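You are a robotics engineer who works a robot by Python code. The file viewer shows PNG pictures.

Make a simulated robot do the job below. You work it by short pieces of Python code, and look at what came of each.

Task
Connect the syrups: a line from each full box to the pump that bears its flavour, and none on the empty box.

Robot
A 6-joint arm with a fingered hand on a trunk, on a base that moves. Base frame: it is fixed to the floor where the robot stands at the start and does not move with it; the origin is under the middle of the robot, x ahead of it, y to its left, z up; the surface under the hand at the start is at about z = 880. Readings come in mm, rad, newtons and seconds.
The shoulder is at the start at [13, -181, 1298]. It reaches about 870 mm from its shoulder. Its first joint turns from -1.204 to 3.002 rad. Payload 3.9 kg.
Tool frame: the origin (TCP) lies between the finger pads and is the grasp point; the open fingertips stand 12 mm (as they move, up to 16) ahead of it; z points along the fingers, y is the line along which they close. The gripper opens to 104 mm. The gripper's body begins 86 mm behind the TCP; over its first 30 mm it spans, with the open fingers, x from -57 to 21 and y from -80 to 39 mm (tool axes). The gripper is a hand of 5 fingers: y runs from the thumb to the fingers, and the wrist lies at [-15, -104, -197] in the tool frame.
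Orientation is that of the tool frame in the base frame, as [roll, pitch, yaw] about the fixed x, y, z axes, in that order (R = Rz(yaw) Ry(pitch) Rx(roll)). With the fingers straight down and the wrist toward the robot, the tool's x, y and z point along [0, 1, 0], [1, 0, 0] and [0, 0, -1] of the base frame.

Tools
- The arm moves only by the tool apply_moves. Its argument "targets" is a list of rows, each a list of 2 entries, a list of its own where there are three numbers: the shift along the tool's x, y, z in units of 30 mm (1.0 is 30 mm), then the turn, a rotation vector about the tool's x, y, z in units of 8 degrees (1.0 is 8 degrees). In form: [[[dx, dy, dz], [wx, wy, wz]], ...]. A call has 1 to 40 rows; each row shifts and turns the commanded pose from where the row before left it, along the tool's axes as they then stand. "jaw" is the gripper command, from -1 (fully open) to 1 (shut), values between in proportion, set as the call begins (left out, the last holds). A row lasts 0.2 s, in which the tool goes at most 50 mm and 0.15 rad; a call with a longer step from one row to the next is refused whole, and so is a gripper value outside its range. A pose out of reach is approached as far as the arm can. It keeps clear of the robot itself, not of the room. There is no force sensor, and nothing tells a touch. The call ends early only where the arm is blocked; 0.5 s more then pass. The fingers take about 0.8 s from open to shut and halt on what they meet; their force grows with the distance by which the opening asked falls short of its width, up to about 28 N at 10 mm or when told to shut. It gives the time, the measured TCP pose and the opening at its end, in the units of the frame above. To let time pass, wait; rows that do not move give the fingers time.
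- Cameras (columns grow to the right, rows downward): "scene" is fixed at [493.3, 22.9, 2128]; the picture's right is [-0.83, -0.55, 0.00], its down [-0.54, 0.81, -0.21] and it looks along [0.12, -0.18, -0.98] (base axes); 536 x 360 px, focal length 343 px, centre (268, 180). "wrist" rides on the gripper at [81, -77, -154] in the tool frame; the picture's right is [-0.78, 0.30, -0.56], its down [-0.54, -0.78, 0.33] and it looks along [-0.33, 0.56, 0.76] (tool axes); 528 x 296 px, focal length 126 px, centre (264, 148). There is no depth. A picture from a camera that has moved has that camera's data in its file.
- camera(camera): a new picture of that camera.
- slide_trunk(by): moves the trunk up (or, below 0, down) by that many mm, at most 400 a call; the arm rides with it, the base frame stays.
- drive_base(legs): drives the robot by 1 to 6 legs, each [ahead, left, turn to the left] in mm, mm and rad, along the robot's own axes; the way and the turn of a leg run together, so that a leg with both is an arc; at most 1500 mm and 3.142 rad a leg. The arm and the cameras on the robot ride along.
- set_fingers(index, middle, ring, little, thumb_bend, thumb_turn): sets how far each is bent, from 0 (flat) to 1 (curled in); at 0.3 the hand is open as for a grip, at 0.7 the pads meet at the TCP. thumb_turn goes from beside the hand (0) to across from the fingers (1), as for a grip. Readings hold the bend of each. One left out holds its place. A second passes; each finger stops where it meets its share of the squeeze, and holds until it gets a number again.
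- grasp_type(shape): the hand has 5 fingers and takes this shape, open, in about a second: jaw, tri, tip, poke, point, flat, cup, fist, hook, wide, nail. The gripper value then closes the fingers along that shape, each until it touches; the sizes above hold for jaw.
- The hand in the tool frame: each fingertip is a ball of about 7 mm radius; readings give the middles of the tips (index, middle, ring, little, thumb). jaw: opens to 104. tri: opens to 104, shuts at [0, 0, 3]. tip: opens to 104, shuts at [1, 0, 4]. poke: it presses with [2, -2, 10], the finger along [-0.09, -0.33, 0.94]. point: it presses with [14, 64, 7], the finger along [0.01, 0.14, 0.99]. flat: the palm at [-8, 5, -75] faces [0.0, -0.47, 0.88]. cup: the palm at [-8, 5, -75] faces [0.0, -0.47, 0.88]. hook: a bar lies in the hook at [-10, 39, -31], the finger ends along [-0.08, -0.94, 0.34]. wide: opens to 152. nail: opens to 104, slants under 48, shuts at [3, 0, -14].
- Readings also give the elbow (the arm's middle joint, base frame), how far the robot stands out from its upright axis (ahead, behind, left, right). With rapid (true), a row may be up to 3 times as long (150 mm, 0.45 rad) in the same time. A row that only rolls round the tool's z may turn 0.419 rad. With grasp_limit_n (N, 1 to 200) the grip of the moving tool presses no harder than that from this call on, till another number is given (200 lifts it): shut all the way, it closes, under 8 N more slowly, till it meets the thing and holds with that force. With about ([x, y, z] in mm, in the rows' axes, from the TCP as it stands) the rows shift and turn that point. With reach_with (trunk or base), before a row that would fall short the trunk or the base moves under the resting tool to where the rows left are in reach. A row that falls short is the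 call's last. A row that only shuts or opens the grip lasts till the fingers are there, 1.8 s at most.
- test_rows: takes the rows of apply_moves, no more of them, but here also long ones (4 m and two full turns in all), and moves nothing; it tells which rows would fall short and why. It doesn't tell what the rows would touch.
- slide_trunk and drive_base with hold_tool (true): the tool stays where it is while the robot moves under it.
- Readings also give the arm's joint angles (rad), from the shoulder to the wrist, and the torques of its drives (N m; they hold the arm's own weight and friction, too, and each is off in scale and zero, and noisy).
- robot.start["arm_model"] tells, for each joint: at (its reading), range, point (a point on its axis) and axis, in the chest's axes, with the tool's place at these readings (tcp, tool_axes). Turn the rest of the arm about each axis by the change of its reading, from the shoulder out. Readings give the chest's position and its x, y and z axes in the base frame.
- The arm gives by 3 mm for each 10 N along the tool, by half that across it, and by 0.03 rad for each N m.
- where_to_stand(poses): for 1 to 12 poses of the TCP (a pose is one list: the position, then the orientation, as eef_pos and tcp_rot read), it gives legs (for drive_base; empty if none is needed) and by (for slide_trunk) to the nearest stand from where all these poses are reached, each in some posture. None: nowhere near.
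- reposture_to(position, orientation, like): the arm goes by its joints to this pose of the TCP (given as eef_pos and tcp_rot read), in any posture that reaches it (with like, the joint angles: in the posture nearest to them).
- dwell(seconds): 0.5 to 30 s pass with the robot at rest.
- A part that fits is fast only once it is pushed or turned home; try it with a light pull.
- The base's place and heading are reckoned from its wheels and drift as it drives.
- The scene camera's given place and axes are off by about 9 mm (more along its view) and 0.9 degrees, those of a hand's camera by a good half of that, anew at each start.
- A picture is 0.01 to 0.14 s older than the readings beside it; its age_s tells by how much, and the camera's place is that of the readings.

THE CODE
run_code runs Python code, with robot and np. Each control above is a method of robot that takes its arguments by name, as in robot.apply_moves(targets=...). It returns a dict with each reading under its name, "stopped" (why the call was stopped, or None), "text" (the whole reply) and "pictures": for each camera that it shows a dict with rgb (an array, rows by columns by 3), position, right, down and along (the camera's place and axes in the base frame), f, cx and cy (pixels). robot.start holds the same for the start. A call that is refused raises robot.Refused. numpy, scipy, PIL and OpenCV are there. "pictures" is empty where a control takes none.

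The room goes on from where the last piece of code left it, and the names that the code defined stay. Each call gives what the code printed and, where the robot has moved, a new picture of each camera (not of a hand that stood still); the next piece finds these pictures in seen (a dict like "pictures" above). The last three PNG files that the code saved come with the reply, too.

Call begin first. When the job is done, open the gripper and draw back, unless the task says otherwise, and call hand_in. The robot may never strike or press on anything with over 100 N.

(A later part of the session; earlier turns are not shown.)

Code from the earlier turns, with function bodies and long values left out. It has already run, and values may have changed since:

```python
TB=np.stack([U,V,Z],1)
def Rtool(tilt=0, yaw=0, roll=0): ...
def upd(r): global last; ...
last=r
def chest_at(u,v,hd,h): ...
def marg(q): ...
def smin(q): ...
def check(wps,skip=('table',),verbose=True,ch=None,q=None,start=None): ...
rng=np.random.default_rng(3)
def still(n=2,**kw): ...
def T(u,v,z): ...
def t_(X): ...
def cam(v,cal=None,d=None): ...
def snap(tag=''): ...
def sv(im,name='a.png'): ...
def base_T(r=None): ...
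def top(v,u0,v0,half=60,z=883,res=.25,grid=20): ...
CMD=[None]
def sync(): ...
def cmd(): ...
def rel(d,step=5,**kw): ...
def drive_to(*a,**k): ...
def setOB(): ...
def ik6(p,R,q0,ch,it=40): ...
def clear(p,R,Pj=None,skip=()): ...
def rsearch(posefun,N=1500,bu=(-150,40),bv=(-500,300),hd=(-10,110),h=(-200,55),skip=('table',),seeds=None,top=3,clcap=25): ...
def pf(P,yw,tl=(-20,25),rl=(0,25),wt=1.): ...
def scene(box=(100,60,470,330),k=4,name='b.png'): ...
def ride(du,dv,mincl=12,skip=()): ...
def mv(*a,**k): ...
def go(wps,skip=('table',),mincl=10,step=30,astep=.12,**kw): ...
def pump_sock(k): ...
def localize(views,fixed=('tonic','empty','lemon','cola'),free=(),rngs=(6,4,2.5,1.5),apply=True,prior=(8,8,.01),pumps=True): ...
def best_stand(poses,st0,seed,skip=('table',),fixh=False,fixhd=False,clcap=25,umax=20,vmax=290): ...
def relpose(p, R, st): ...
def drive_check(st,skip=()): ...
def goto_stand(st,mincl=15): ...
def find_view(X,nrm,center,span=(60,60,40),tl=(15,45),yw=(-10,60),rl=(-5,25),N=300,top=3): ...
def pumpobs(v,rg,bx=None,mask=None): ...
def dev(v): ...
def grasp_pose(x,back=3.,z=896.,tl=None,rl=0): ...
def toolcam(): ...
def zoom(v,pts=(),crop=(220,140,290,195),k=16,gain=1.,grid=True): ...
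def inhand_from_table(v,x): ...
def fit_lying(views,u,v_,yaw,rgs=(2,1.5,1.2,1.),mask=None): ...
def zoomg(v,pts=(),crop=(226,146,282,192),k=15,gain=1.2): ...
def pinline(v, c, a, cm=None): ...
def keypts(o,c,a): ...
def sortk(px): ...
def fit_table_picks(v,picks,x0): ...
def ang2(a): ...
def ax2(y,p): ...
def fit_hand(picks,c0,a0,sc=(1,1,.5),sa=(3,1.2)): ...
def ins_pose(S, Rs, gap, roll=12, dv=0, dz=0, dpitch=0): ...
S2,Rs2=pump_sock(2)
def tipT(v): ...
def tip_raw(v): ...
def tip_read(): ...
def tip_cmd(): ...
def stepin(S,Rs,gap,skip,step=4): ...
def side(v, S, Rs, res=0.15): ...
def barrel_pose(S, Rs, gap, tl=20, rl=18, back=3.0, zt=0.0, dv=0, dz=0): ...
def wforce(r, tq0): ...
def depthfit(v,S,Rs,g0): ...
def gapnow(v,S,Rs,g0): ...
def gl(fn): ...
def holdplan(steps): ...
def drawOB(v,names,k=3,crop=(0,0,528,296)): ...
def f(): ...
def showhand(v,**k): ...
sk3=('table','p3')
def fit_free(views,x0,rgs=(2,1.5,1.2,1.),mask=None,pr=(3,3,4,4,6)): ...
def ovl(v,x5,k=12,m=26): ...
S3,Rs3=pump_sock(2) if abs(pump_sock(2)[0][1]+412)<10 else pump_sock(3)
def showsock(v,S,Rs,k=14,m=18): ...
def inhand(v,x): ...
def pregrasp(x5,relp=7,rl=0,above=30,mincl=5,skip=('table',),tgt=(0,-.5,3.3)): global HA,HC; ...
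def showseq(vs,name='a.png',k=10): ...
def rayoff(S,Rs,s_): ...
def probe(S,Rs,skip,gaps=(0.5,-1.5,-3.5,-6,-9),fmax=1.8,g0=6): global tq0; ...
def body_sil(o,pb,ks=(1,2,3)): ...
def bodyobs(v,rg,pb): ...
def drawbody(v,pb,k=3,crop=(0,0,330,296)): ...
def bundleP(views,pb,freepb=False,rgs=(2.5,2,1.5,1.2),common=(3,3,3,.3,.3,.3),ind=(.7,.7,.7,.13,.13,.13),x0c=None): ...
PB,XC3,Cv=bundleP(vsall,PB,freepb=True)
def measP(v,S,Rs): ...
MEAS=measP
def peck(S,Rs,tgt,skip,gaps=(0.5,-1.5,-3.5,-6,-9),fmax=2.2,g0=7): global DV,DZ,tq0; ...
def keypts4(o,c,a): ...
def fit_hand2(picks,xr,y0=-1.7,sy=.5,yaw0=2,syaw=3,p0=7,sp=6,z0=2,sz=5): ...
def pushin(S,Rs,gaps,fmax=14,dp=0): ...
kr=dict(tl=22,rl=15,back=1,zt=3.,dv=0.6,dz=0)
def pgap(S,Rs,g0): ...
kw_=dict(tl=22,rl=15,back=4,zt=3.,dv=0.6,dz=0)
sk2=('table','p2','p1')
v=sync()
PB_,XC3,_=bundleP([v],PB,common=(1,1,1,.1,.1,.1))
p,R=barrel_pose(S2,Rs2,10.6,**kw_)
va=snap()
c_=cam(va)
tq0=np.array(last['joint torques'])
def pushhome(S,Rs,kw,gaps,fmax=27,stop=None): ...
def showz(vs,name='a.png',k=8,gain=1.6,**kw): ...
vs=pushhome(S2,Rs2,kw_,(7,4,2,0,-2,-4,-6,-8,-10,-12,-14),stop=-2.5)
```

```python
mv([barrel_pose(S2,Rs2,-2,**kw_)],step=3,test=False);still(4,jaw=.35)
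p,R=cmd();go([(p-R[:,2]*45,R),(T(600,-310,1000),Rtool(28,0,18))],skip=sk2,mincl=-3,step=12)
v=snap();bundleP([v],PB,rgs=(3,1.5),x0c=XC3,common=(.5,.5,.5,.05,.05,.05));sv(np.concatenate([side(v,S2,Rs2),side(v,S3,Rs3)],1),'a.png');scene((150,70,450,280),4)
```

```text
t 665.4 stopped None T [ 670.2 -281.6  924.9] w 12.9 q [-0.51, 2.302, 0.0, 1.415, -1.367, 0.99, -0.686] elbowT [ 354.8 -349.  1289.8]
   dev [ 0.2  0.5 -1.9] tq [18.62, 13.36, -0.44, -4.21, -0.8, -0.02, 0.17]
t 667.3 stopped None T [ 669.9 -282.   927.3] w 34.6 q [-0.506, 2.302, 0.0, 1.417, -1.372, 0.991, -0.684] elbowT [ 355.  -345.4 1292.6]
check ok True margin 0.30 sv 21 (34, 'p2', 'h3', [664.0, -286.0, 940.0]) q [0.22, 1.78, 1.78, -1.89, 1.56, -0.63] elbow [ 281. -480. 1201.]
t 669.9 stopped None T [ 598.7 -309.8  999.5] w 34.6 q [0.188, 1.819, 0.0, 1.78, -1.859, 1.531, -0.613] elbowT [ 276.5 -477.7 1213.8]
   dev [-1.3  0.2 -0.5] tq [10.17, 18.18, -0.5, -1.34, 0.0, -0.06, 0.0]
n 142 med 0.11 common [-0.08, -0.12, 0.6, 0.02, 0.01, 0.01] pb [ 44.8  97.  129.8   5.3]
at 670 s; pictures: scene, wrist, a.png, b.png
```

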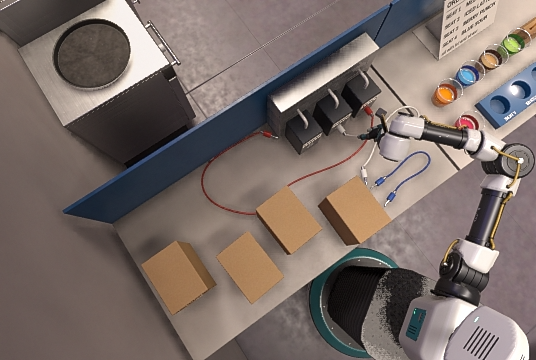

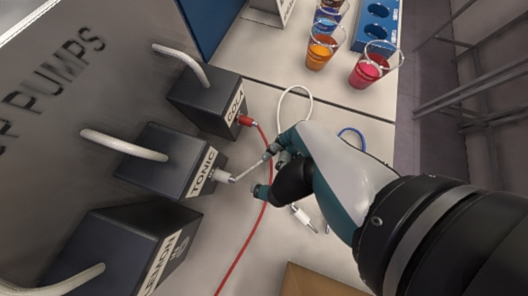

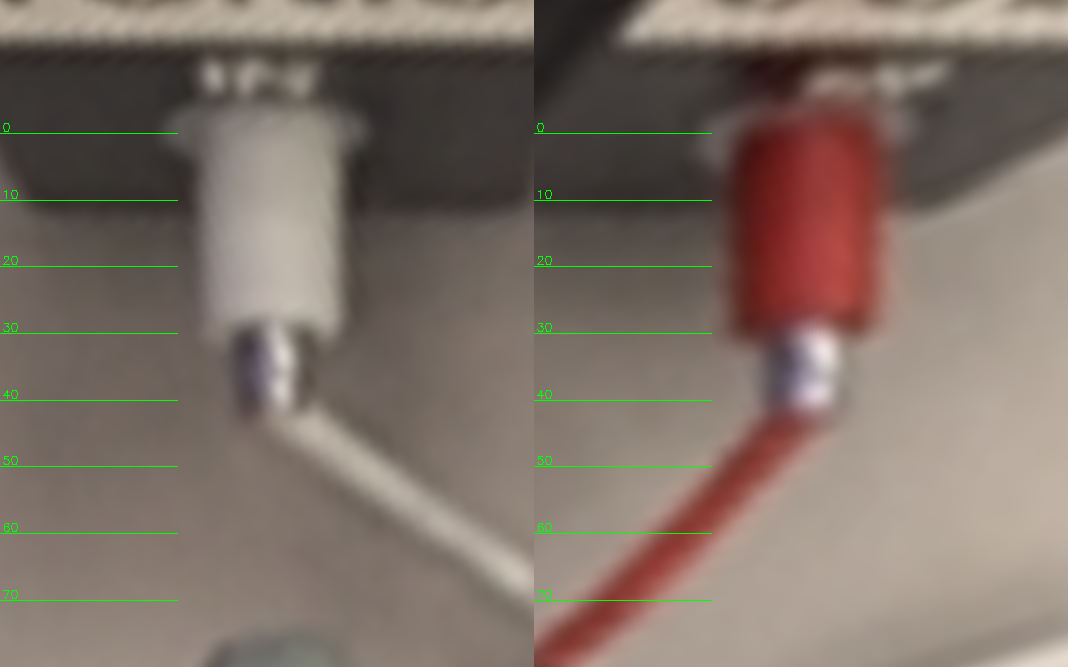

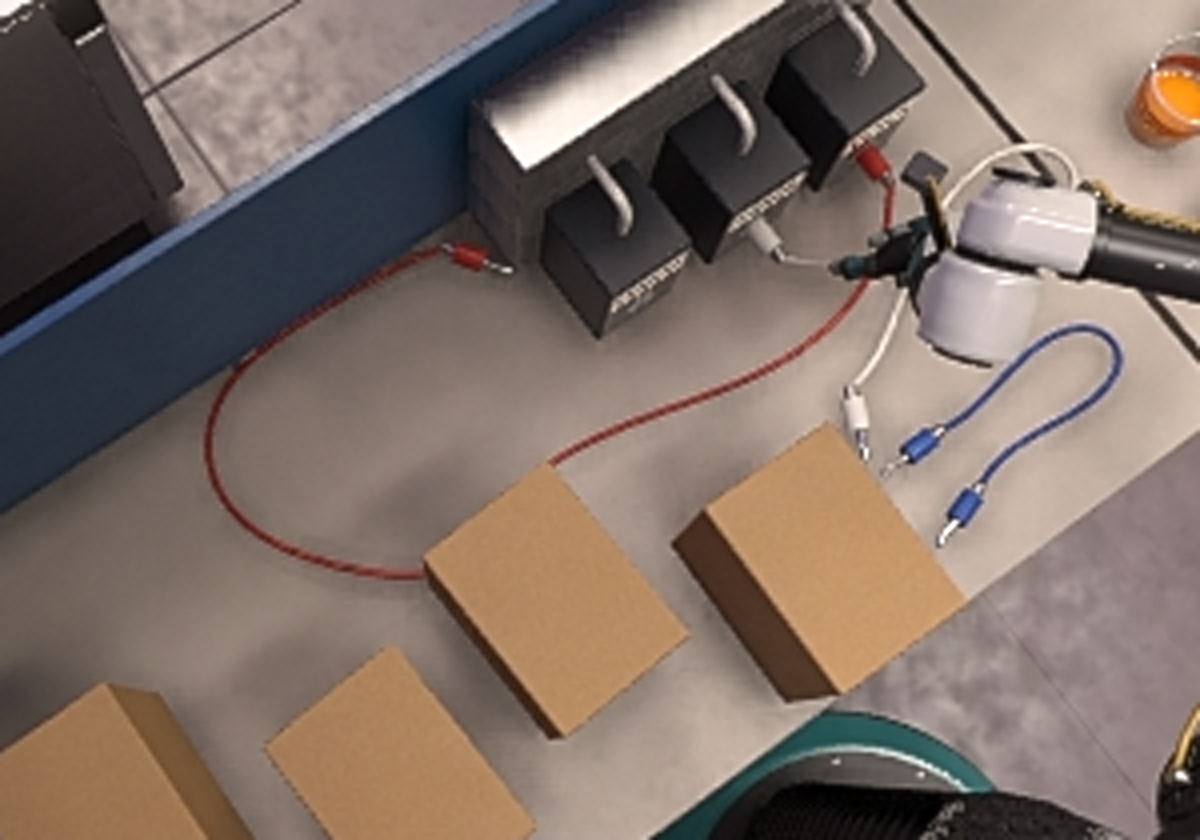

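```python
S1,Rs1=pump_sock(1);print(S1,base_T(),t_(cmd()[0]))
HC,HA=np.array([0,-1.2,1.]),ax2(0,np.radians(4));sk1=('table','p1')
def f():
    r_=rng.uniform(10,25)
    return [ins_pose(S1,Rs1,30,r_),ins_pose(S1,Rs1,-22,r_)],(r_,),.6*r_
rsearch(f,N=900,bu=(-180,35),bv=(-500,200),hd=(20,90),h=(-161,-159),seeds=('upF',),skip=sk1,top=5)
print('grasp');rsearch(pf((435,-290,893),92,tl=(4,6),rl=(0,3)),N=900,bu=(-400,35),bv=(-600,0),hd=(20,90),h=(-161,-159),seeds=('upF',),top=5)
```

```text
[ 688.3 -152.2  924.1] (-29.142904834945845, -72.57692075604693, 29.752287168191298) [ 600. -310. 1000.]
upF 162
    44 [-35.0, -136.0, 50.0, -160.0] [10.0] 0.33 105 (5, 'p1', 'h3') [-0.4, 2.16, 1.47, -1.3, 1.41, -0.64]
    44 [18.0, -429.0, 77.0, -161.0] [11.0] 0.38 100 (5, 'p1', 'h3') [-0.51, 2.18, 1.3, -1.08, 1.5, -0.36]
    44 [34.0, -258.0, 60.0, -160.0] [11.0] 0.36 108 (5, 'p1', 'h3') [-0.37, 2.19, 1.65, -1.23, 1.44, -0.34]
    43 [14.0, -113.0, 44.0, -160.0] [10.0] 0.24 117 (5, 'p1', 'h3') [-0.4, 2.27, 1.65, -1.26, 1.33, -0.55]
    43 [-87.0, -234.0, 65.0, -159.0] [12.0] 0.47 79 (5, 'p1', 'h3') [-0.38, 2.0, 1.21, -1.35, 1.53, -0.69]
grasp
upF 128
    89 [-224.0, -397.0, 52.0, -161.0] [5.0, 0.0] 0.38 89 (26, 'lemon', 'h8') [-0.39, 2.19, 1.72, -1.85, 0.71, -1.51]
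    89 [-368.0, -318.0, 54.0, -159.0] [5.0, 0.0] 0.62 56 (26, 'lemon', 'h8') [-0.48, 1.94, 1.15, -1.38, 0.58, -2.37]
    89 [-322.0, -399.0, 53.0, -159.0] [6.0, 0.0] 0.36 72 (27, 'lemon', 'h8') [-0.61, 2.2, 1.3, -1.41, 0.52, -2.0]
    89 [-332.0, -315.0, 47.0, -161.0] [5.0, 0.0] 0.42 67 (25, 'lemon', 'h8') [-0.58, 2.15, 1.28, -1.33, 0.49, -2.22]
    89 [-156.0, -144.0, 24.0, -159.0] [5.0, 0.0] 0.39 57 (27, 'lemon', 'h8') [-0.35, 2.17, 1.86, -1.86, 0.49, -1.85]
downF 6
    82 [-55.0, -198.0, 26.0, -160.0] [5.0, 1.0] 0.22 39 (25, 'lemon', 'h8') [0.18, 1.39, 2.29, -2.21, 1.39, -1.97]
    81 [-67.0, -201.0, 28.0, -159.0] [5.0, 1.0] 0.26 32 (26, 'lemon', 'h8') [0.14, 1.47, 2.25, -2.18, 1.31, -1.93]
    72 [-54.0, -342.0, 47.0, -160.0] [5.0, 3.0] 0.17 31 (27, 'lemon', 'h8') [0.14, 1.49, 2.35, -2.21, 1.54, -1.55]
    67 [18.0, -512.0, 75.0, -159.0] [5.0, 1.0] 0.05 36 (25, 'lemon', 'h8') [0.16, 1.41, 2.44, -2.26, 1.96, -1.14]
    26 [-10.0, -462.0, 66.0, -160.0] [5.0, 2.0] 0.09 38 (3, 'cups', 'elbow') [0.19, 1.39, 2.42, -2.27, 1.87, -1.3]
at 670 s; pictures: none, as the robot has not moved
```

```python
SEQ=[(T(435,-290,893),Rtool(5,92,0)),(T(470,-290,940),Rtool(5,80,3)),(T(540,-260,950),Rtool(5,50,8)),(T(595,-200,945),Rtool(5,20,10)),ins_pose(S1,Rs1,30,12),ins_pose(S1,Rs1,-20,12)]
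for s0 in ((-130,-260,52,-160),(-100,-330,60,-160),(-110,-150,40,-160)):
    st=best_stand(SEQ,s0,[-0.39, 2.19, 1.72, -1.85, 0.71, -1.51],skip=sk1,fixh=True,clcap=5)
    q=[-0.39, 2.19, 1.72, -1.85, 0.71, -1.51];check(SEQ[1:],start=SEQ[0],ch=chest_at(*st),q=ik6(*SEQ[0],q,chest_at(*st))[0],skip=sk1)
```

```text
stand [ -98. -314.   55. -160.] E 209.3 m 0.00 sv 8 (-1, 'lemon', 'w3') [-0.09, 1.72, 2.35, -2.07, 1.35, -1.38] [-1.15, 2.55, 0.41, -0.58, 1.54, -1.08]
check ok False margin 0.00 sv 17 (7, 'p1', 'h3', [664.0, -153.0, 925.0]) q [1.34, 0.64, 0.81, -2.86, 2.01, -1.28] elbow [ 385. -278. 1069.]
stand [ -13. -315.   55. -160.] E 102.6 m 0.00 sv 2 (7, 'p1', 'h3') [-0.33, 2.37, 2.51, -2.13, 1.06, -0.64] [-0.8, 2.55, 1.07, -0.77, 1.34, -0.75]
check ok False margin 0.00 sv 0 (7, 'p1', 'h3', [664.0, -153.0, 925.0]) q [-0.8, 2.55, 1.07, -0.77, 1.34, -0.75] elbow [ 447. -291. 1274.]
stand [ -90. -329.   57. -160.] E 189.6 m 0.02 sv 7 (2, 'lemon', 'w3') [-0.1, 1.75, 2.36, -2.09, 1.37, -1.31] [-1.12, 2.54, 0.47, -0.6, 1.53, -1.04]
check ok False margin 0.00 sv 15 (7, 'p1', 'h3', [664.0, -153.0, 925.0]) q [1.32, 0.65, 0.84, -2.86, 2.01, -1.25] elbow [ 393. -284. 1065.]
at 670 s; pictures: none, as the robot has not moved
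```

```python
st=(-224,-397,52,-160)
pt,Rt=relpose(T(440,-300,1110),Rtool(10,80,10),st);print(t_(pt))
go([(T(625,-260,1050),Rtool(15,15,12)),(pt,Rt)])
goto_stand(st);upd(robot.grasp_type(shape='tri'));v1=sync();localize([v1]);print(t_(cmd()[0]),base_T())
go([(T(440,-310,985),Rtool(18,60,5))],jaw=.36);v2=snap();localize([v1,v2],rngs=(3,2,1.5));sv(top(v2,440,-330,half=180,res=.4,z=888),'a.png')
```

```text
[ 622.2 -234.2 1110. ]
check ok True margin 0.25 sv 58 (63, 'pipe2', 'h11', [624.0, -250.0, 1074.0]) q [-0.03, 2.29, 1.45, -1.19, 1.12, -1.99] elbow [ 277. -395. 1341.]
t 673.1 stopped None T [ 620.7 -233.7 1110.3] w 34.6 q [-0.028, 2.299, 0.0, 1.461, -1.189, 1.126, -1.979] elbowT [ 273.4 -394.1 1344.4]
   dev [-1.5  0.5  0.3] tq [13.73, 15.23, -0.52, -3.15, 0.23, -0.44, 0.05]
drive clearance (73, 'pipe2', 'h11')
t 677.3 stopped None T [ 433.6 -298.7 1109.5] w 34.6 q [-0.024, 2.297, 0.0, 1.463, -1.19, 1.126, -1.979] elbowT [ 177.4 -578.1 1342.7]
base [-230.5 -396.7   52. ]
t 678.2 stopped None T [ 435.7 -298.8 1109.6] w 97.5 q [-0.028, 2.299, 0.0, 1.461, -1.189, 1.126, -1.979] elbowT [ 177.4 -578.1 1342.7]
loc n 202 med 0.20 corr [-0.7 -3.1] yaw 0.13 {}
[ 435.8 -302.2 1109.7] (-230.97707392373582, -401.2854001734807, 52.10979089339896)
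check ok True margin 0.31 sv 94 (108, 'lemon', 'h8', [440.0, -310.0, 985.0]) q [-0.16, 2.19, 1.71, -1.67, 1.02, -1.16] elbow [ 205. -579. 1306.]
t 680.4 stopped None T [ 438.7 -309.3  984.8] w 34.2 q [-0.168, 2.213, 0.0, 1.73, -1.667, 1.009, -1.131] elbowT [ 202.3 -575.8 1311. ]
   dev [-1.3  0.7 -0.2] tq [13.1, 15.44, -0.38, -2.76, -0.06, -0.13, 0.0]
loc n 347 med 0.17 corr [ 0.6 -0.1] yaw 0.07 {}
at 680 s; pictures: scene, wrist, a.png
```

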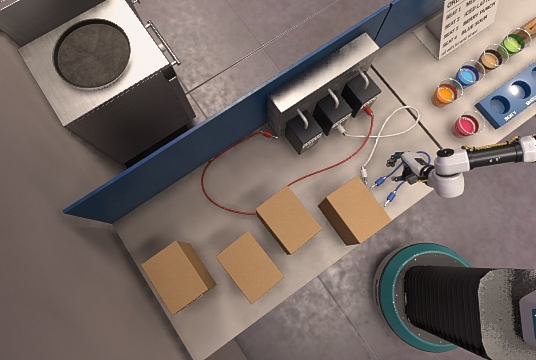

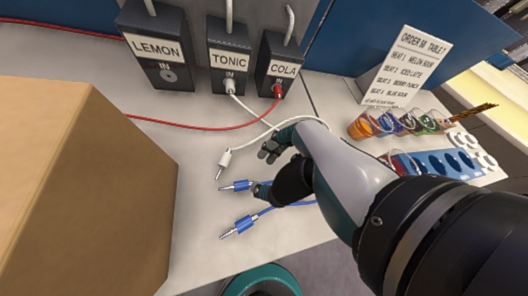

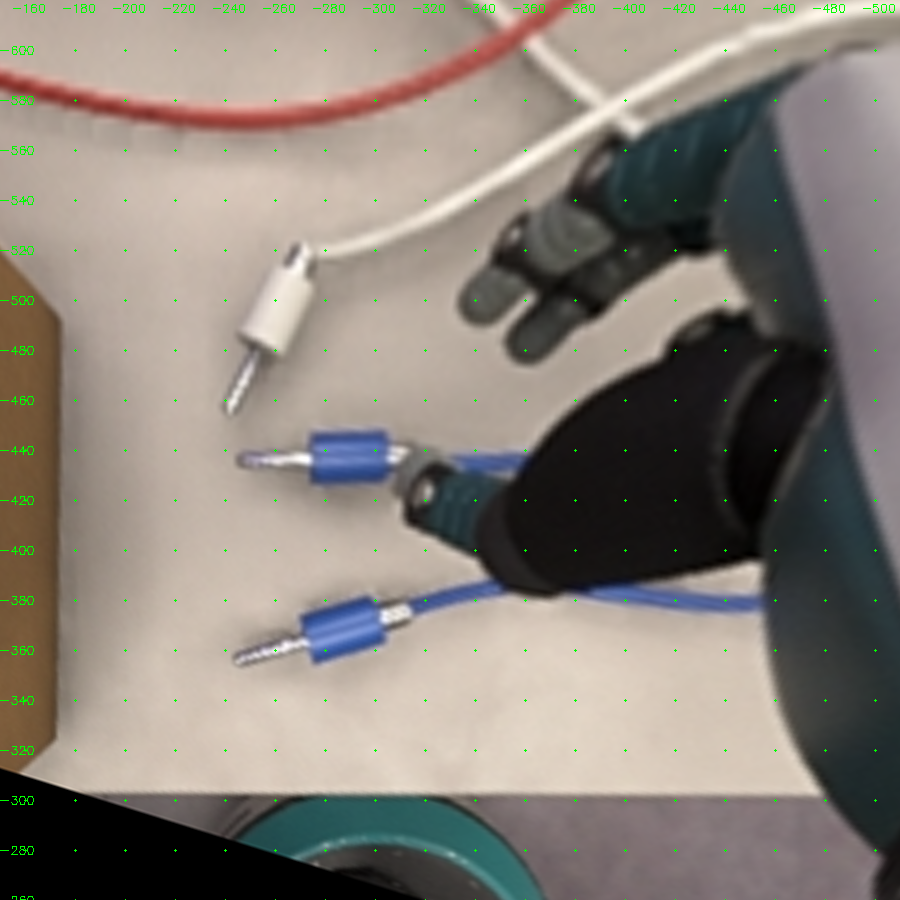

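```python
x5=fit_free([v1,v2],[437,-289,890.1,92,0],pr=(3,3,.3,4,.7),rgs=(3,2,1.5,1.2))
x7,im0=pregrasp(x5,5,tgt=(0,-.8,3.0))
va=snap();still(4,jaw=.82);vb=snap();print(last['fingertips'])
rel([0,0,25],step=10);vc=snap();print(last['fingertips'])
sv(np.concatenate([np.concatenate([im0,showhand(va,k=12)],1),np.concatenate([showhand(vb,k=12),showhand(vc,k=12)],1)],0),'a.png');sv(showhand(vc,k=20,crop=(230,146,280,186)),'c.png')
```

```text
plug3d [ 436.7 -288.5  890.1   91.8   -0.1] n 56 med 0.07
check ok True margin 0.32 sv 94 (30, 'lemon', 'h8', [437.0, -289.0, 923.0]) q [-0.35, 2.24, 1.69, -1.73, 0.73, -1.61] elbow [ 222. -542. 1299.]
t 682.1 stopped None T [ 437.4 -287.   922.9] w 34.0 q [-0.358, 2.264, 0.0, 1.703, -1.738, 0.724, -1.576] elbowT [ 221.7 -538.  1305.2]
   dev [ 0.7  1.5 -0.2] tq [15.98, 13.22, -0.42, -2.48, -0.22, -0.06, 0.07]
loc n 128 med 0.07 corr [-0.5  0.7] yaw 0.14 {}
plug3d [ 436.4 -288.9  890.    91.    -0.1] n 24 med 0.09
check ok True margin 0.31 sv 98 (25, 'lemon', 'h8', [436.0, -290.0, 894.0]) q [-0.44, 2.26, 1.69, -1.8, 0.67, -1.51] elbow [ 229. -528. 1292.]
t 683.3 stopped None T [ 436.7 -288.9  893.6] w 34.0 q [-0.438, 2.278, 0.0, 1.702, -1.803, 0.672, -1.478] elbowT [ 229.  -525.2 1298.2]
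   dev [ 0.2  0.9 -0.5] tq [15.79, 13.46, -0.43, -2.39, -0.23, -0.08, 0.04]
loc n 120 med 0.09 corr [-0.   0.1] yaw -0.02 {}
plug3d [ 436.5 -288.9  890.    90.    -0.2] n 27 med 0.23
in hand before closing [ 0.8 -0.7  4. ] [1.8 5.2] (array([ 0.7, -0.2, -0.2]), array([ 0.1, -0.2, -0.3]))
t 683.8 stopped None T [ 437.5 -288.5  893.2] w 34.0 q [-0.445, 2.285, 0.0, 1.698, -1.801, 0.667, -1.475] elbowT [ 224.4 -522.4 1298.9]
   dev [1.  0.5 0. ] tq [16.2, 13.23, -0.46, -2.71, -0.09, -0.13, 0.01]
t 685.5 stopped None T [ 437.5 -288.5  893.4] w 15.4 q [-0.445, 2.285, 0.0, 1.698, -1.801, 0.667, -1.475] elbowT [ 225.9 -521.5 1296.3]
[[8.8, 13.1, 4.6], [-8.5, 13.9, 2.9], [-25.5, -6.2, -63.3], [-35.1, -7.3, -69.9], [0.4, -16.0, 1.8]]
t 686.6 stopped None T [ 436.  -287.1  917.4] w 15.9 q [-0.368, 2.264, 0.0, 1.705, -1.749, 0.717, -1.56] elbowT [ 221.3 -536.1 1304.2]
   dev [-0.5  1.9 -0.8] tq [15.73, 13.15, -0.4, -2.69, -0.06, -0.12, -0.04]
[[8.8, 13.1, 4.6], [-8.0, 14.1, 4.8], [-25.7, -3.6, -65.5], [-37.4, -4.4, -71.0], [0.4, -16.0, 1.8]]
at 687 s; pictures: scene, wrist, a.png, c.png
```

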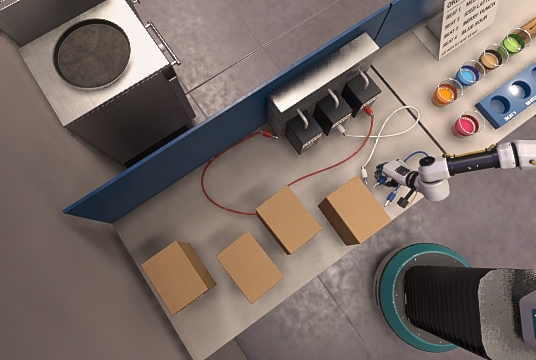

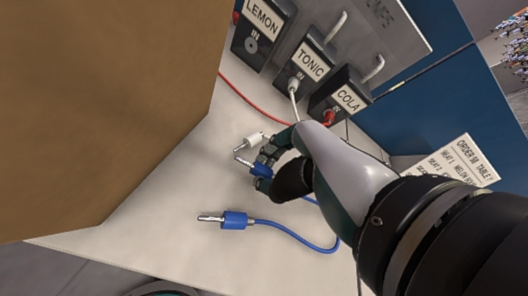

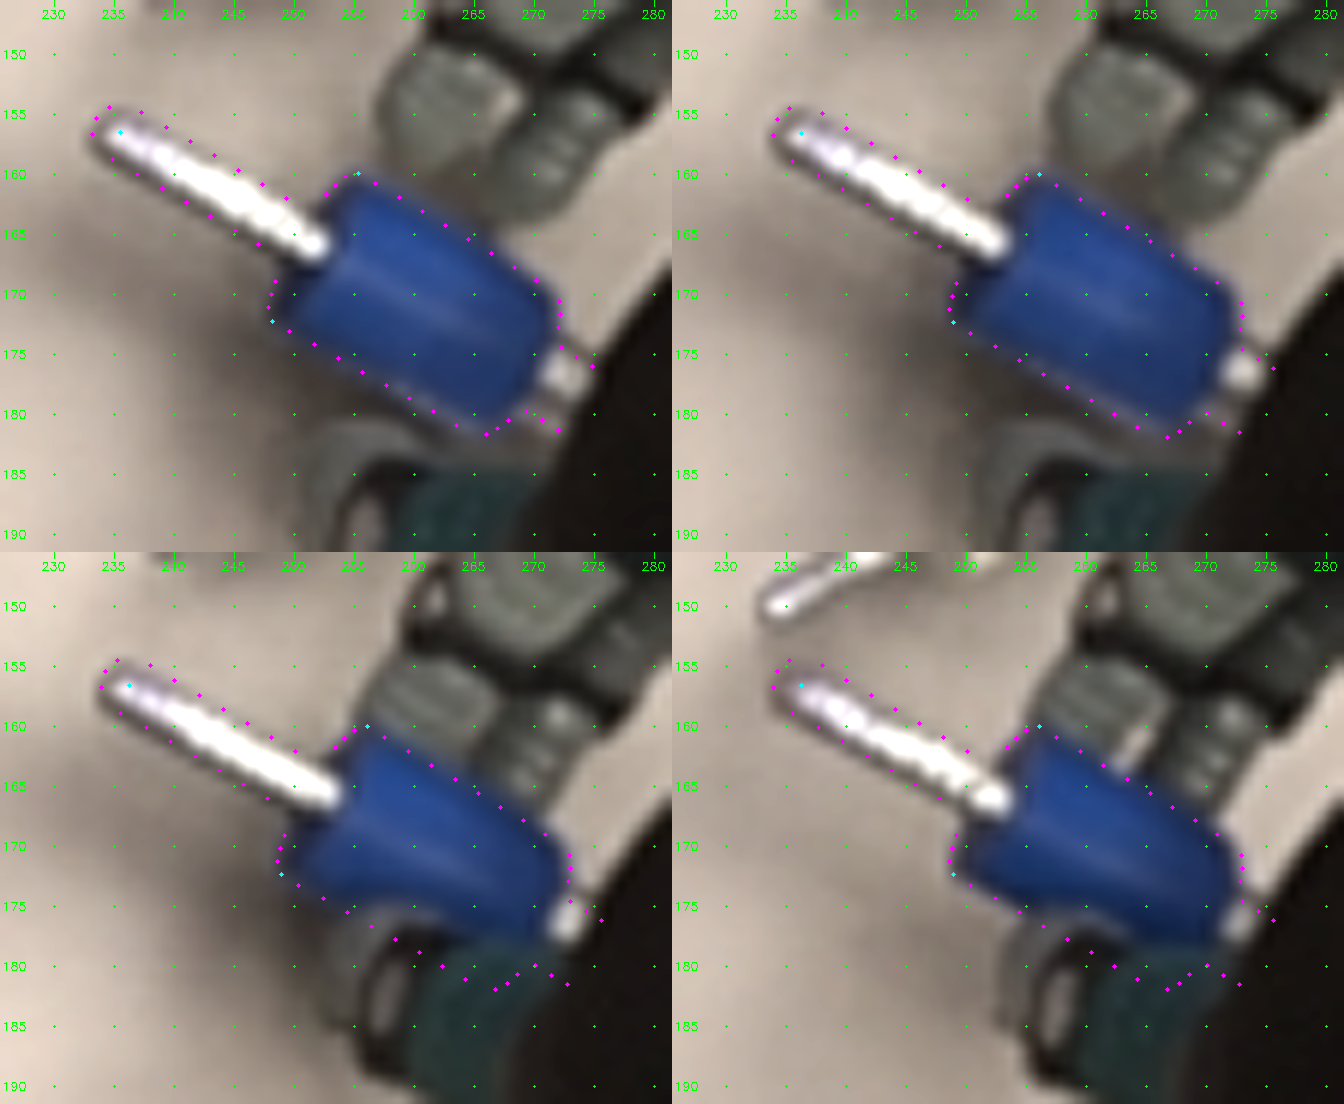

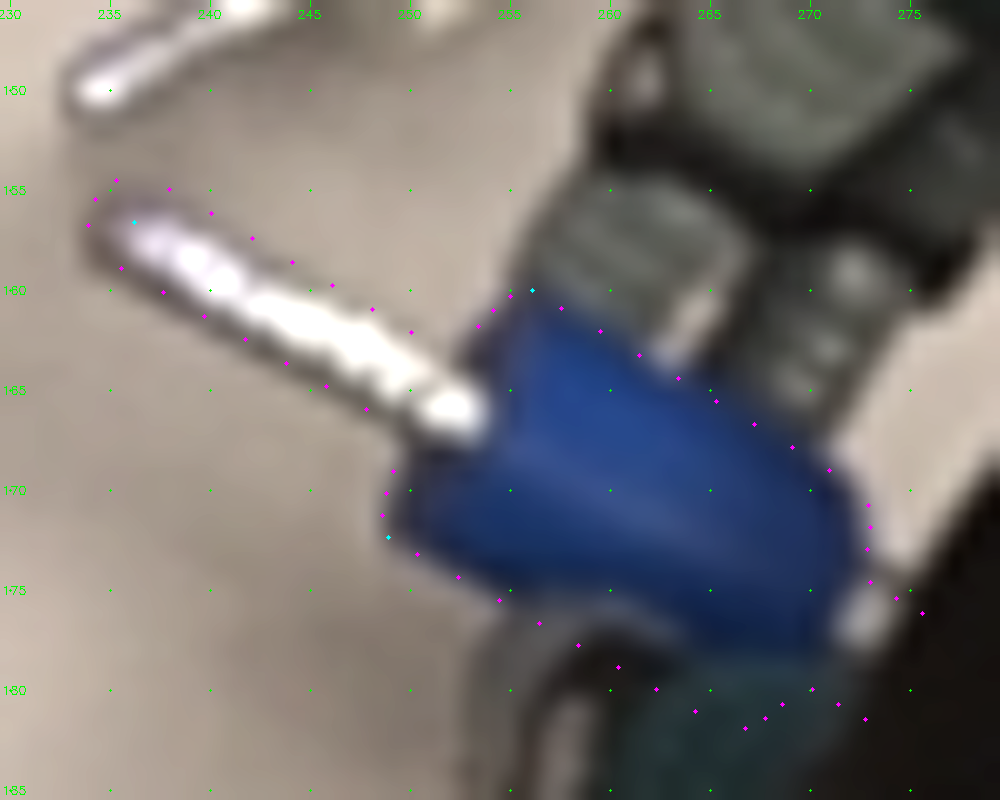

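```python
HC,HA=fit_hand2(np.array([[236.0,157.3],[255.8,160.1],[248.9,172.5]]),272.8,y0=-1.2,yaw0=0,syaw=1.5)
go([(T(455,-295,940),Rtool(5,85,3)),(T(490,-300,940),Rtool(5,55,6))],step=12)
r=ride(100,70);va=sync();print(t_(cmd()[0]),base_T(),last['fingertips']);sv(showhand(va),'a.png');scene((250,70,470,260),5)
```

```text
in hand [ 0.1 -0.9  3.  -0.   3.9] res [-0.5 -0.5  0.3  0.4 -0.1  0.8  0.3  0.6] tip [44.7 -0.9  6.1] sd tip z 2.3
check ok True margin 0.16 sv 102 (34, 'lemon', 'h8', [446.0, -292.0, 929.0]) q [-0.57, 2.4, 1.32, -1.26, 0.96, -1.44] elbow [ 229. -474. 1300.]
t 688.7 stopped None T [ 490.3 -300.5  939.4] w 15.4 q [-0.557, 2.414, 0.0, 1.337, -1.269, 0.963, -1.414] elbowT [ 227.3 -478.6 1306.4]
   dev [ 0.3 -0.5 -0.6] tq [18.67, 11.7, -0.63, -3.76, -0.15, -0.04, 0.07]
ride clearance (26, 'lemon', 'w1')
t 691.0 stopped None T [ 589.4 -225.2  939.2] w 15.9 q [-0.56, 2.416, 0.0, 1.332, -1.265, 0.962, -1.417] elbowT [ 324.9 -401.2 1305.3]
base [-125.3 -332.3   52.6]
[ 590.9 -225.6  939.4] (-125.3165222789185, -332.26912888999397, 52.578329114709724) [[8.0, 14.0, 3.3], [-8.0, 14.1, 4.8], [-25.7, -3.6, -65.5], [-37.4, -4.4, -71.0], [0.2, -15.9, 2.1]]
at 691 s; pictures: scene, wrist, a.png, b.png
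```

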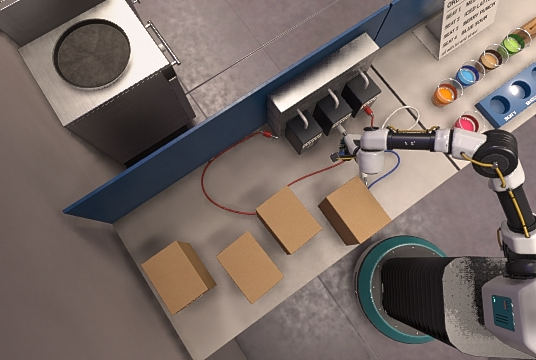

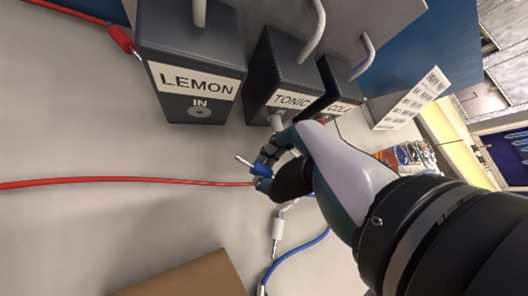

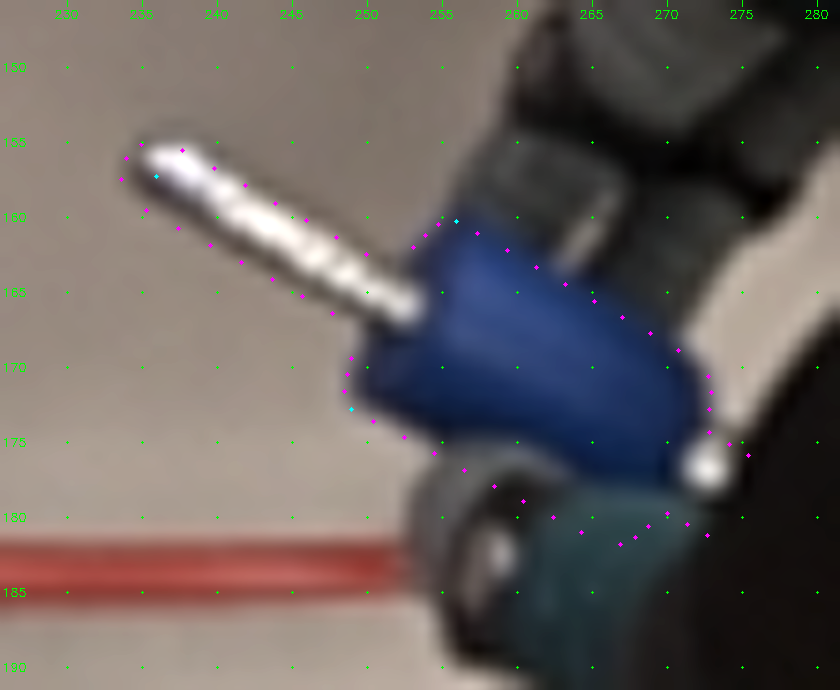

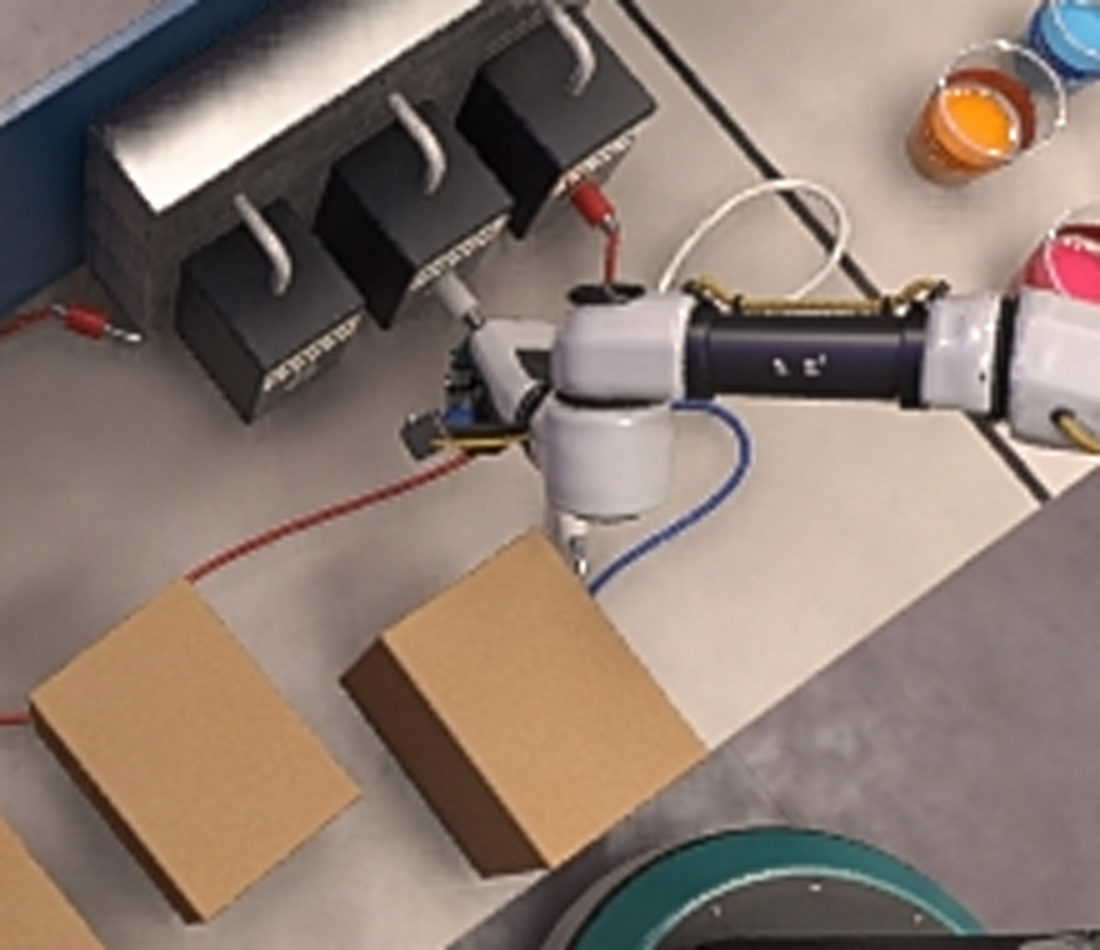

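```python
localize([va]);
RL=12
sv_=CMD[0]
for tgt_ in ((-45,-170,52.6),(-35,-220,52.6),(-20,-260,58)):
    print(tgt_)
    holdplan([tgt_])
    q0_=ik6(*cmd(),last['joint angles'],chest_at(*tgt_,-160))[0]
    check([(T(600,-190,938),Rtool(5,28,10)),ins_pose(S1,Rs1,40,RL),ins_pose(S1,Rs1,-20,RL)],start=cmd(),ch=chest_at(*tgt_,-160),q=q0_,skip=sk1)
    check([barrel_pose(S1,Rs1,-10,**kw_)],start=barrel_pose(S1,Rs1,12,**kw_),ch=chest_at(*tgt_,-160),q=[-.4,2.1,1.5,-1.4,1.2,-.4],skip=sk1)
```

```text
loc n 111 med 0.10 corr [-1. -1.] yaw -0.13 {}
(-45, -170, 52.6)
[ -45. -170.   52.] [0.15, 1.6, 1.9, -2.03, 1.62, -1.28] e 126.3 m 0.38 sv 12 (-2, 'lemon', 'w1')
[ -45. -170.   53.] [0.15, 1.6, 1.9, -2.03, 1.63, -1.27] e 128.0 m 0.38 sv 12 (-2, 'lemon', 'w1')
check ok False margin 0.00 sv 6 (2, 'lemon', 'w1', [592.0, -220.0, 939.0]) q [0.89, 0.97, 1.33, -2.86, 2.01, -1.21] elbow [ 434. -287. 1020.]
check ok True margin 0.37 sv 103 (19, 'p1', 'h3', [679.0, -152.0, 927.0]) q [-0.47, 2.2, 1.39, -1.41, 1.2, -0.41] elbow [ 419. -297. 1277.]
(-35, -220, 52.6)
[ -35. -220.   52.] [0.24, 1.65, 1.88, -1.98, 1.72, -1.33] e 84.3 m 0.29 sv 3 (27, 'lemon', 'h6')
[ -35. -220.   53.] [-0.2, 2.12, 1.82, -1.67, 1.21, -1.11] e 36.1 m 0.44 sv 78 (11, 'lemon', 'w1')
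check ok False margin 0.00 sv 0 (7, 'p1', 'h3', [663.0, -154.0, 927.0]) q [0.98, 0.82, 1.34, -2.86, 2.01, -1.19] elbow [ 443. -288. 1009.]
check ok True margin 0.21 sv 120 (19, 'p1', 'h3', [679.0, -152.0, 927.0]) q [-0.58, 2.36, 1.36, -1.24, 1.14, -0.38] elbow [ 426. -292. 1292.]
(-20, -260, 58)
[ -20. -260.   52.] [-0.03, 1.93, 1.88, -1.82, 1.41, -1.17] e 0.1 m 0.59 sv 41 (26, 'lemon', 'w1')
[ -20 -260   58] [-0.01, 1.93, 1.9, -1.76, 1.47, -1.06] e 61.3 m 0.54 sv 43 (17, 'lemon', 'w1')
check ok False margin 0.00 sv 8 (7, 'p1', 'h3', [663.0, -154.0, 927.0]) q [0.94, 0.89, 1.38, -2.86, 2.01, -1.09] elbow [ 465. -307. 1012.]
check ok True margin 0.27 sv 117 (19, 'p1', 'h3', [679.0, -152.0, 927.0]) q [-0.53, 2.3, 1.4, -1.3, 1.2, -0.29] elbow [ 449. -311. 1289.]
at 691 s; pictures: none, as the robot has not moved
```

```python
P1=(T(592,-215,936),Rtool(5,12,12))
ok,m,cl,q1,sm=check([P1],start=cmd())
b_=base_T();P2=(P1[0]+TB@np.array([10,58,0.]),P1[1])
for tgt_ in ((-70,-170,52.4),(-60,-200,52.4),(-80,-190,56)):
    q=q1
    for a_ in (0,.5,1):
        s_=np.array([b_[0]+10,b_[1]+58,b_[2]])*(1-a_)+a_*np.array(tgt_);q,e,Pj=ik6(*P2,q,chest_at(*s_,-160));print('   ',s_.round(),np.round(q,2).tolist(),'e %.1f m %.2f sv %d'%(e,marg(q),smin(q)),clear(*P2,Pj,('table',)))
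    check([ins_pose(S1,Rs1,45,RL),ins_pose(S1,Rs1,-20,RL),barrel_pose(S1,Rs1,12,**kw_),barrel_pose(S1,Rs1,-10,**kw_)],start=P2,ch=chest_at(*tgt_,-160),q=q,skip=sk1)
```

```text
check ok True margin 0.06 sv 110 (22, 'lemon', 'w1', [590.0, -224.0, 939.0]) q [-0.78, 2.51, 1.02, -0.87, 1.27, -1.02] elbow [ 337. -346. 1272.]
    [-117. -274.   52.] [-0.77, 2.49, 1.03, -0.88, 1.27, -1.01] e 0.1 m 0.07 sv 111 (39, 'lemon', 'h6')
    [ -93. -222.   52.] [-0.59, 2.35, 1.25, -1.09, 1.26, -0.91] e 0.0 m 0.22 sv 119 (39, 'lemon', 'h6')
    [ -70. -170.   52.] [-0.37, 2.15, 1.43, -1.34, 1.36, -0.83] e 0.0 m 0.42 sv 102 (39, 'lemon', 'h6')
check ok True margin 0.29 sv 101 (7, 'p1', 'h3', [663.0, -154.0, 927.0]) q [-0.55, 2.23, 1.27, -1.32, 1.16, -0.5] elbow [ 398. -281. 1273.]
    [-117. -274.   52.] [-0.77, 2.49, 1.03, -0.88, 1.27, -1.01] e 0.1 m 0.07 sv 111 (39, 'lemon', 'h6')
    [ -88. -237.   52.] [-0.61, 2.39, 1.25, -1.05, 1.25, -0.9] e 0.2 m 0.18 sv 122 (39, 'lemon', 'h6')
    [ -60. -200.   52.] [-0.44, 2.25, 1.44, -1.24, 1.3, -0.79] e 0.2 m 0.31 sv 116 (39, 'lemon', 'h6')
check ok True margin 0.22 sv 107 (7, 'p1', 'h3', [663.0, -154.0, 927.0]) q [-0.6, 2.32, 1.27, -1.25, 1.14, -0.47] elbow [ 407. -283. 1282.]
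    [-117. -274.   52.] [-0.77, 2.49, 1.03, -0.88, 1.27, -1.01] e 0.1 m 0.07 sv 111 (39, 'lemon', 'h6')
    [ -98. -232.   54.] [-0.58, 2.32, 1.23, -1.1, 1.28, -0.91] e 0.0 m 0.24 sv 116 (39, 'lemon', 'h6')
    [ -80. -190.   56.] [-0.34, 2.09, 1.39, -1.39, 1.41, -0.83] e 0.0 m 0.48 sv 92 (39, 'lemon', 'h6')
check ok True margin 0.34 sv 94 (7, 'p1', 'h3', [663.0, -154.0, 927.0]) q [-0.54, 2.18, 1.22, -1.35, 1.2, -0.51] elbow [ 397. -286. 1264.]
at 691 s; pictures: none, as the robot has not moved
```

```python
go([(T(588,-220,936),Rtool(5,14,13))],step=12)
va=snap();print(last['fingertips'])
r=ride(12,60);r=drive_to(-72,-170,hold_tool=True);vb=sync();localize([vb],rngs=(5,3,2,1.5));print(t_(cmd()[0]),last['fingertips'])
sv(np.concatenate([showhand(va),showhand(vb)],0),'a.png');scene((250,70,470,260),5)
```

```text
check ok True margin 0.08 sv 114 (23, 'lemon', 'w1', [590.0, -226.0, 939.0]) q [-0.74, 2.48, 1.07, -0.9, 1.24, -1.03] elbow [ 337. -358. 1278.]
t 693.5 stopped None T [ 587.2 -221.1  936.6] w 15.9 q [-0.73, 2.489, 0.0, 1.082, -0.904, 1.25, -1.019] elbowT [ 332.6 -362.  1284.1]
   dev [-0.8 -1.1  0.6] tq [21.75, 9.76, -0.29, -3.82, 0.1, 0.06, 0.0]
[[8.0, 14.0, 3.3], [-8.0, 14.1, 4.8], [-25.7, -3.6, -65.5], [-37.4, -4.4, -71.0], [-0.6, -16.0, 2.3]]
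ride clearance (29, 'lemon', 'h6')
t 695.8 stopped None T [ 599.9 -159.3  937.2] w 15.7 q [-0.726, 2.489, 0.0, 1.087, -0.902, 1.246, -1.018] elbowT [ 343.9 -300.4 1279.6]
base [-114.9 -270.6   52.2]
t 699.0 stopped None T [ 598.9 -164.   936.6] w 15.6 q [-0.342, 2.149, 0.0, 1.456, -1.353, 1.356, -0.848] elbowT [ 381.  -332.8 1279.1]
base [ -73.3 -170.2   52.3]
loc n 63 med 0.11 corr [0.4 2.6] yaw -0.06 {}
[ 600.5 -161.5  936.6] [[8.9, 13.1, 2.6], [-8.0, 14.1, 4.8], [-25.7, -3.6, -65.5], [-37.4, -4.4, -71.0], [-0.4, -16.7, 1.8]]
at 701 s; pictures: scene, wrist, a.png, b.png
```

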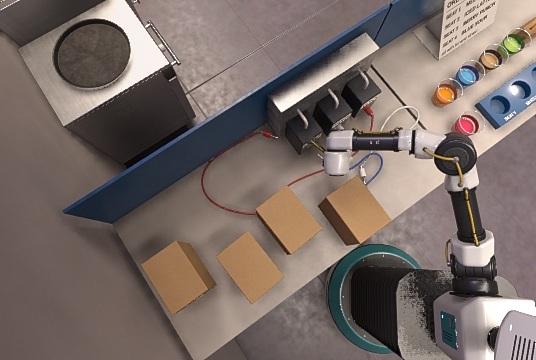

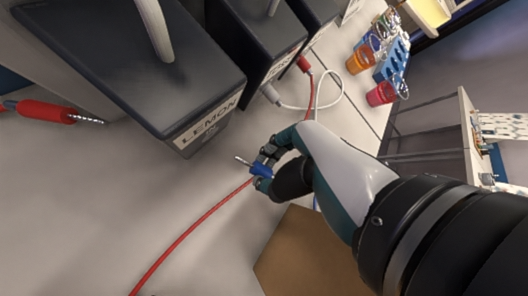

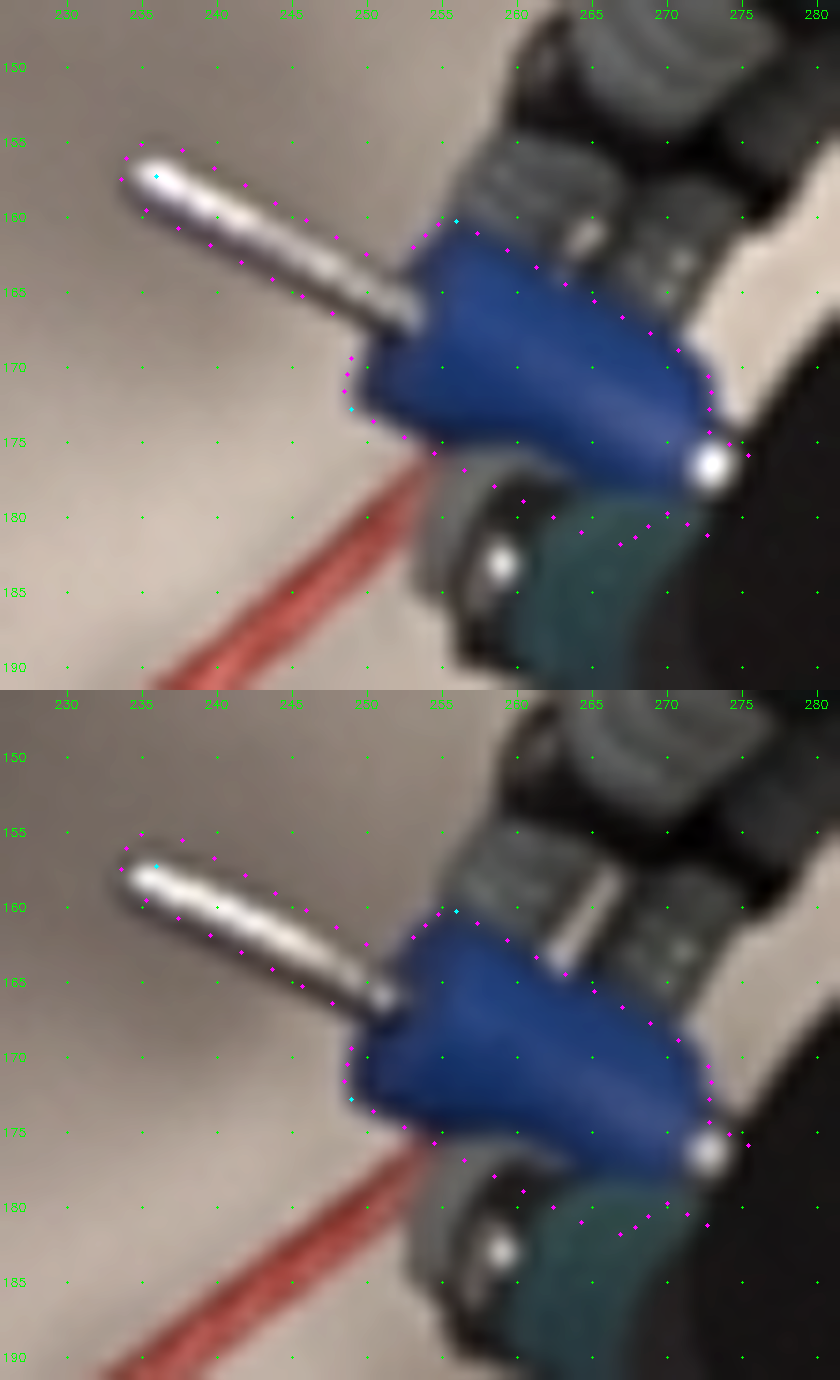

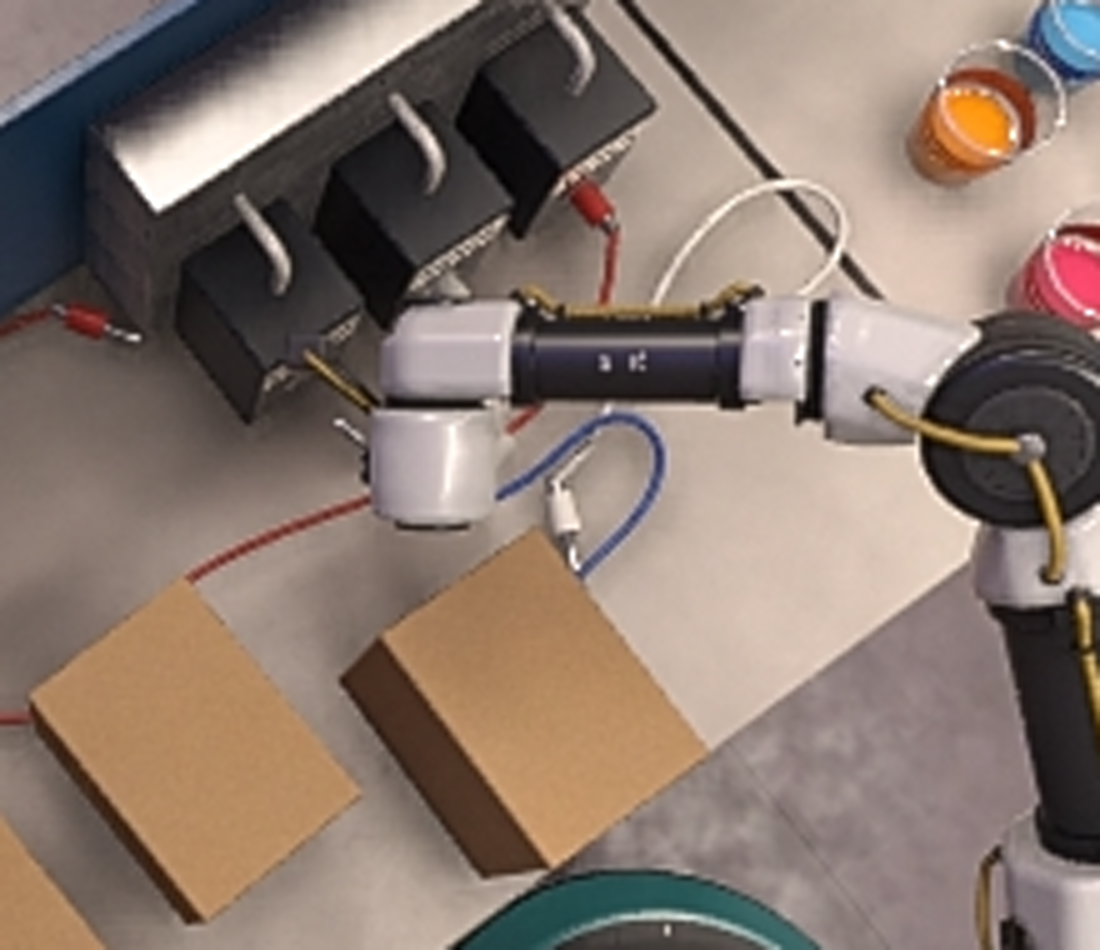

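```python
HC,HA=fit_hand2(np.array([[235.2,158.2],[255.3,160.3],[248.8,173.0]]),272.7,y0=-1.3,yaw0=-2.2,syaw=1.3,p0=5,sp=2.5)
vs=[]
for g in (62,45,25):
    go([ins_pose(S1,Rs1,g,RL)],step=12,skip=sk1,mincl=5);vs.append(snap())
_,XC3,_=bundleP(vs,PB,common=(2,2,2,.15,.15,.15))
for v in vs: print(tipT(v)[0]-S1)
print(last['fingertips']);sv(np.concatenate([showsock(v,S1,Rs1) for v in vs[:2]],1),'c.png');sv(showhand(vs[-1],k=20,crop=(230,146,280,186)),'a.png')
```

```text
in hand [ 0.5 -1.1  2.8 -2.1  4.4] res [-0.3 -0.3  0.1  0.1 -0.1  0.7  0.3  0.5] tip [45.  -2.7  6.2] sd tip z 1.8
check ok True margin 0.35 sv 104 (17, 'lemon', 'h2', [581.0, -153.0, 927.0]) q [-0.45, 2.22, 1.42, -1.2, 1.39, -0.61] elbow [ 389. -304. 1281.]
t 706.4 stopped None T [ 579.8 -152.8  928. ] w 16.7 q [-0.442, 2.225, 0.0, 1.438, -1.199, 1.395, -0.593] elbowT [ 384.2 -301.  1284.2]
   dev [-1.1  0.5  1.4] tq [15.07, 14.94, -0.45, -2.8, 0.4, 0.19, 0.09]
check ok True margin 0.33 sv 113 (34, 'lemon', 'h2', [598.0, -153.0, 927.0]) q [-0.49, 2.23, 1.35, -1.17, 1.38, -0.66] elbow [ 392. -294. 1279.]
t 707.3 stopped None T [ 598.  -153.1  926.6] w 16.3 q [-0.49, 2.243, 0.0, 1.358, -1.162, 1.382, -0.653] elbowT [ 387.7 -295.2 1281.7]
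   dev [0.1 0.2 0. ] tq [16.82, 13.84, -0.41, -2.75, 0.21, 0.29, 0.11]
check ok True margin 0.31 sv 112 (30, 'pipe1', 'h8', [618.0, -153.0, 927.0]) q [-0.55, 2.25, 1.26, -1.12, 1.37, -0.73] elbow [ 396. -282. 1275.]
t 708.2 stopped None T [ 617.4 -153.4  927.9] w 16.1 q [-0.546, 2.264, 0.0, 1.265, -1.117, 1.374, -0.723] elbowT [ 389.2 -283.1 1279.8]
   dev [-0.5  0.1  1.3] tq [17.47, 13.4, -0.43, -2.88, 0.2, 0.17, 0.11]
n 268 med 0.18 common [0.02, -0.21, -0.0, -0.05, 0.21, 0.07] pb [ 44.8  97.  129.8   5.3]
[-61.9  -0.4   0.5]
[-43.9  -0.4  -0.2]
[-25.3  -0.2  -0.2]
[[7.5, 13.7, 3.2], [-9.5, 14.3, 4.1], [-25.7, -3.6, -65.5], [-37.4, -4.4, -71.0], [-0.6, -15.5, 2.0]]
at 708 s; pictures: scene, wrist, c.png, a.png
```

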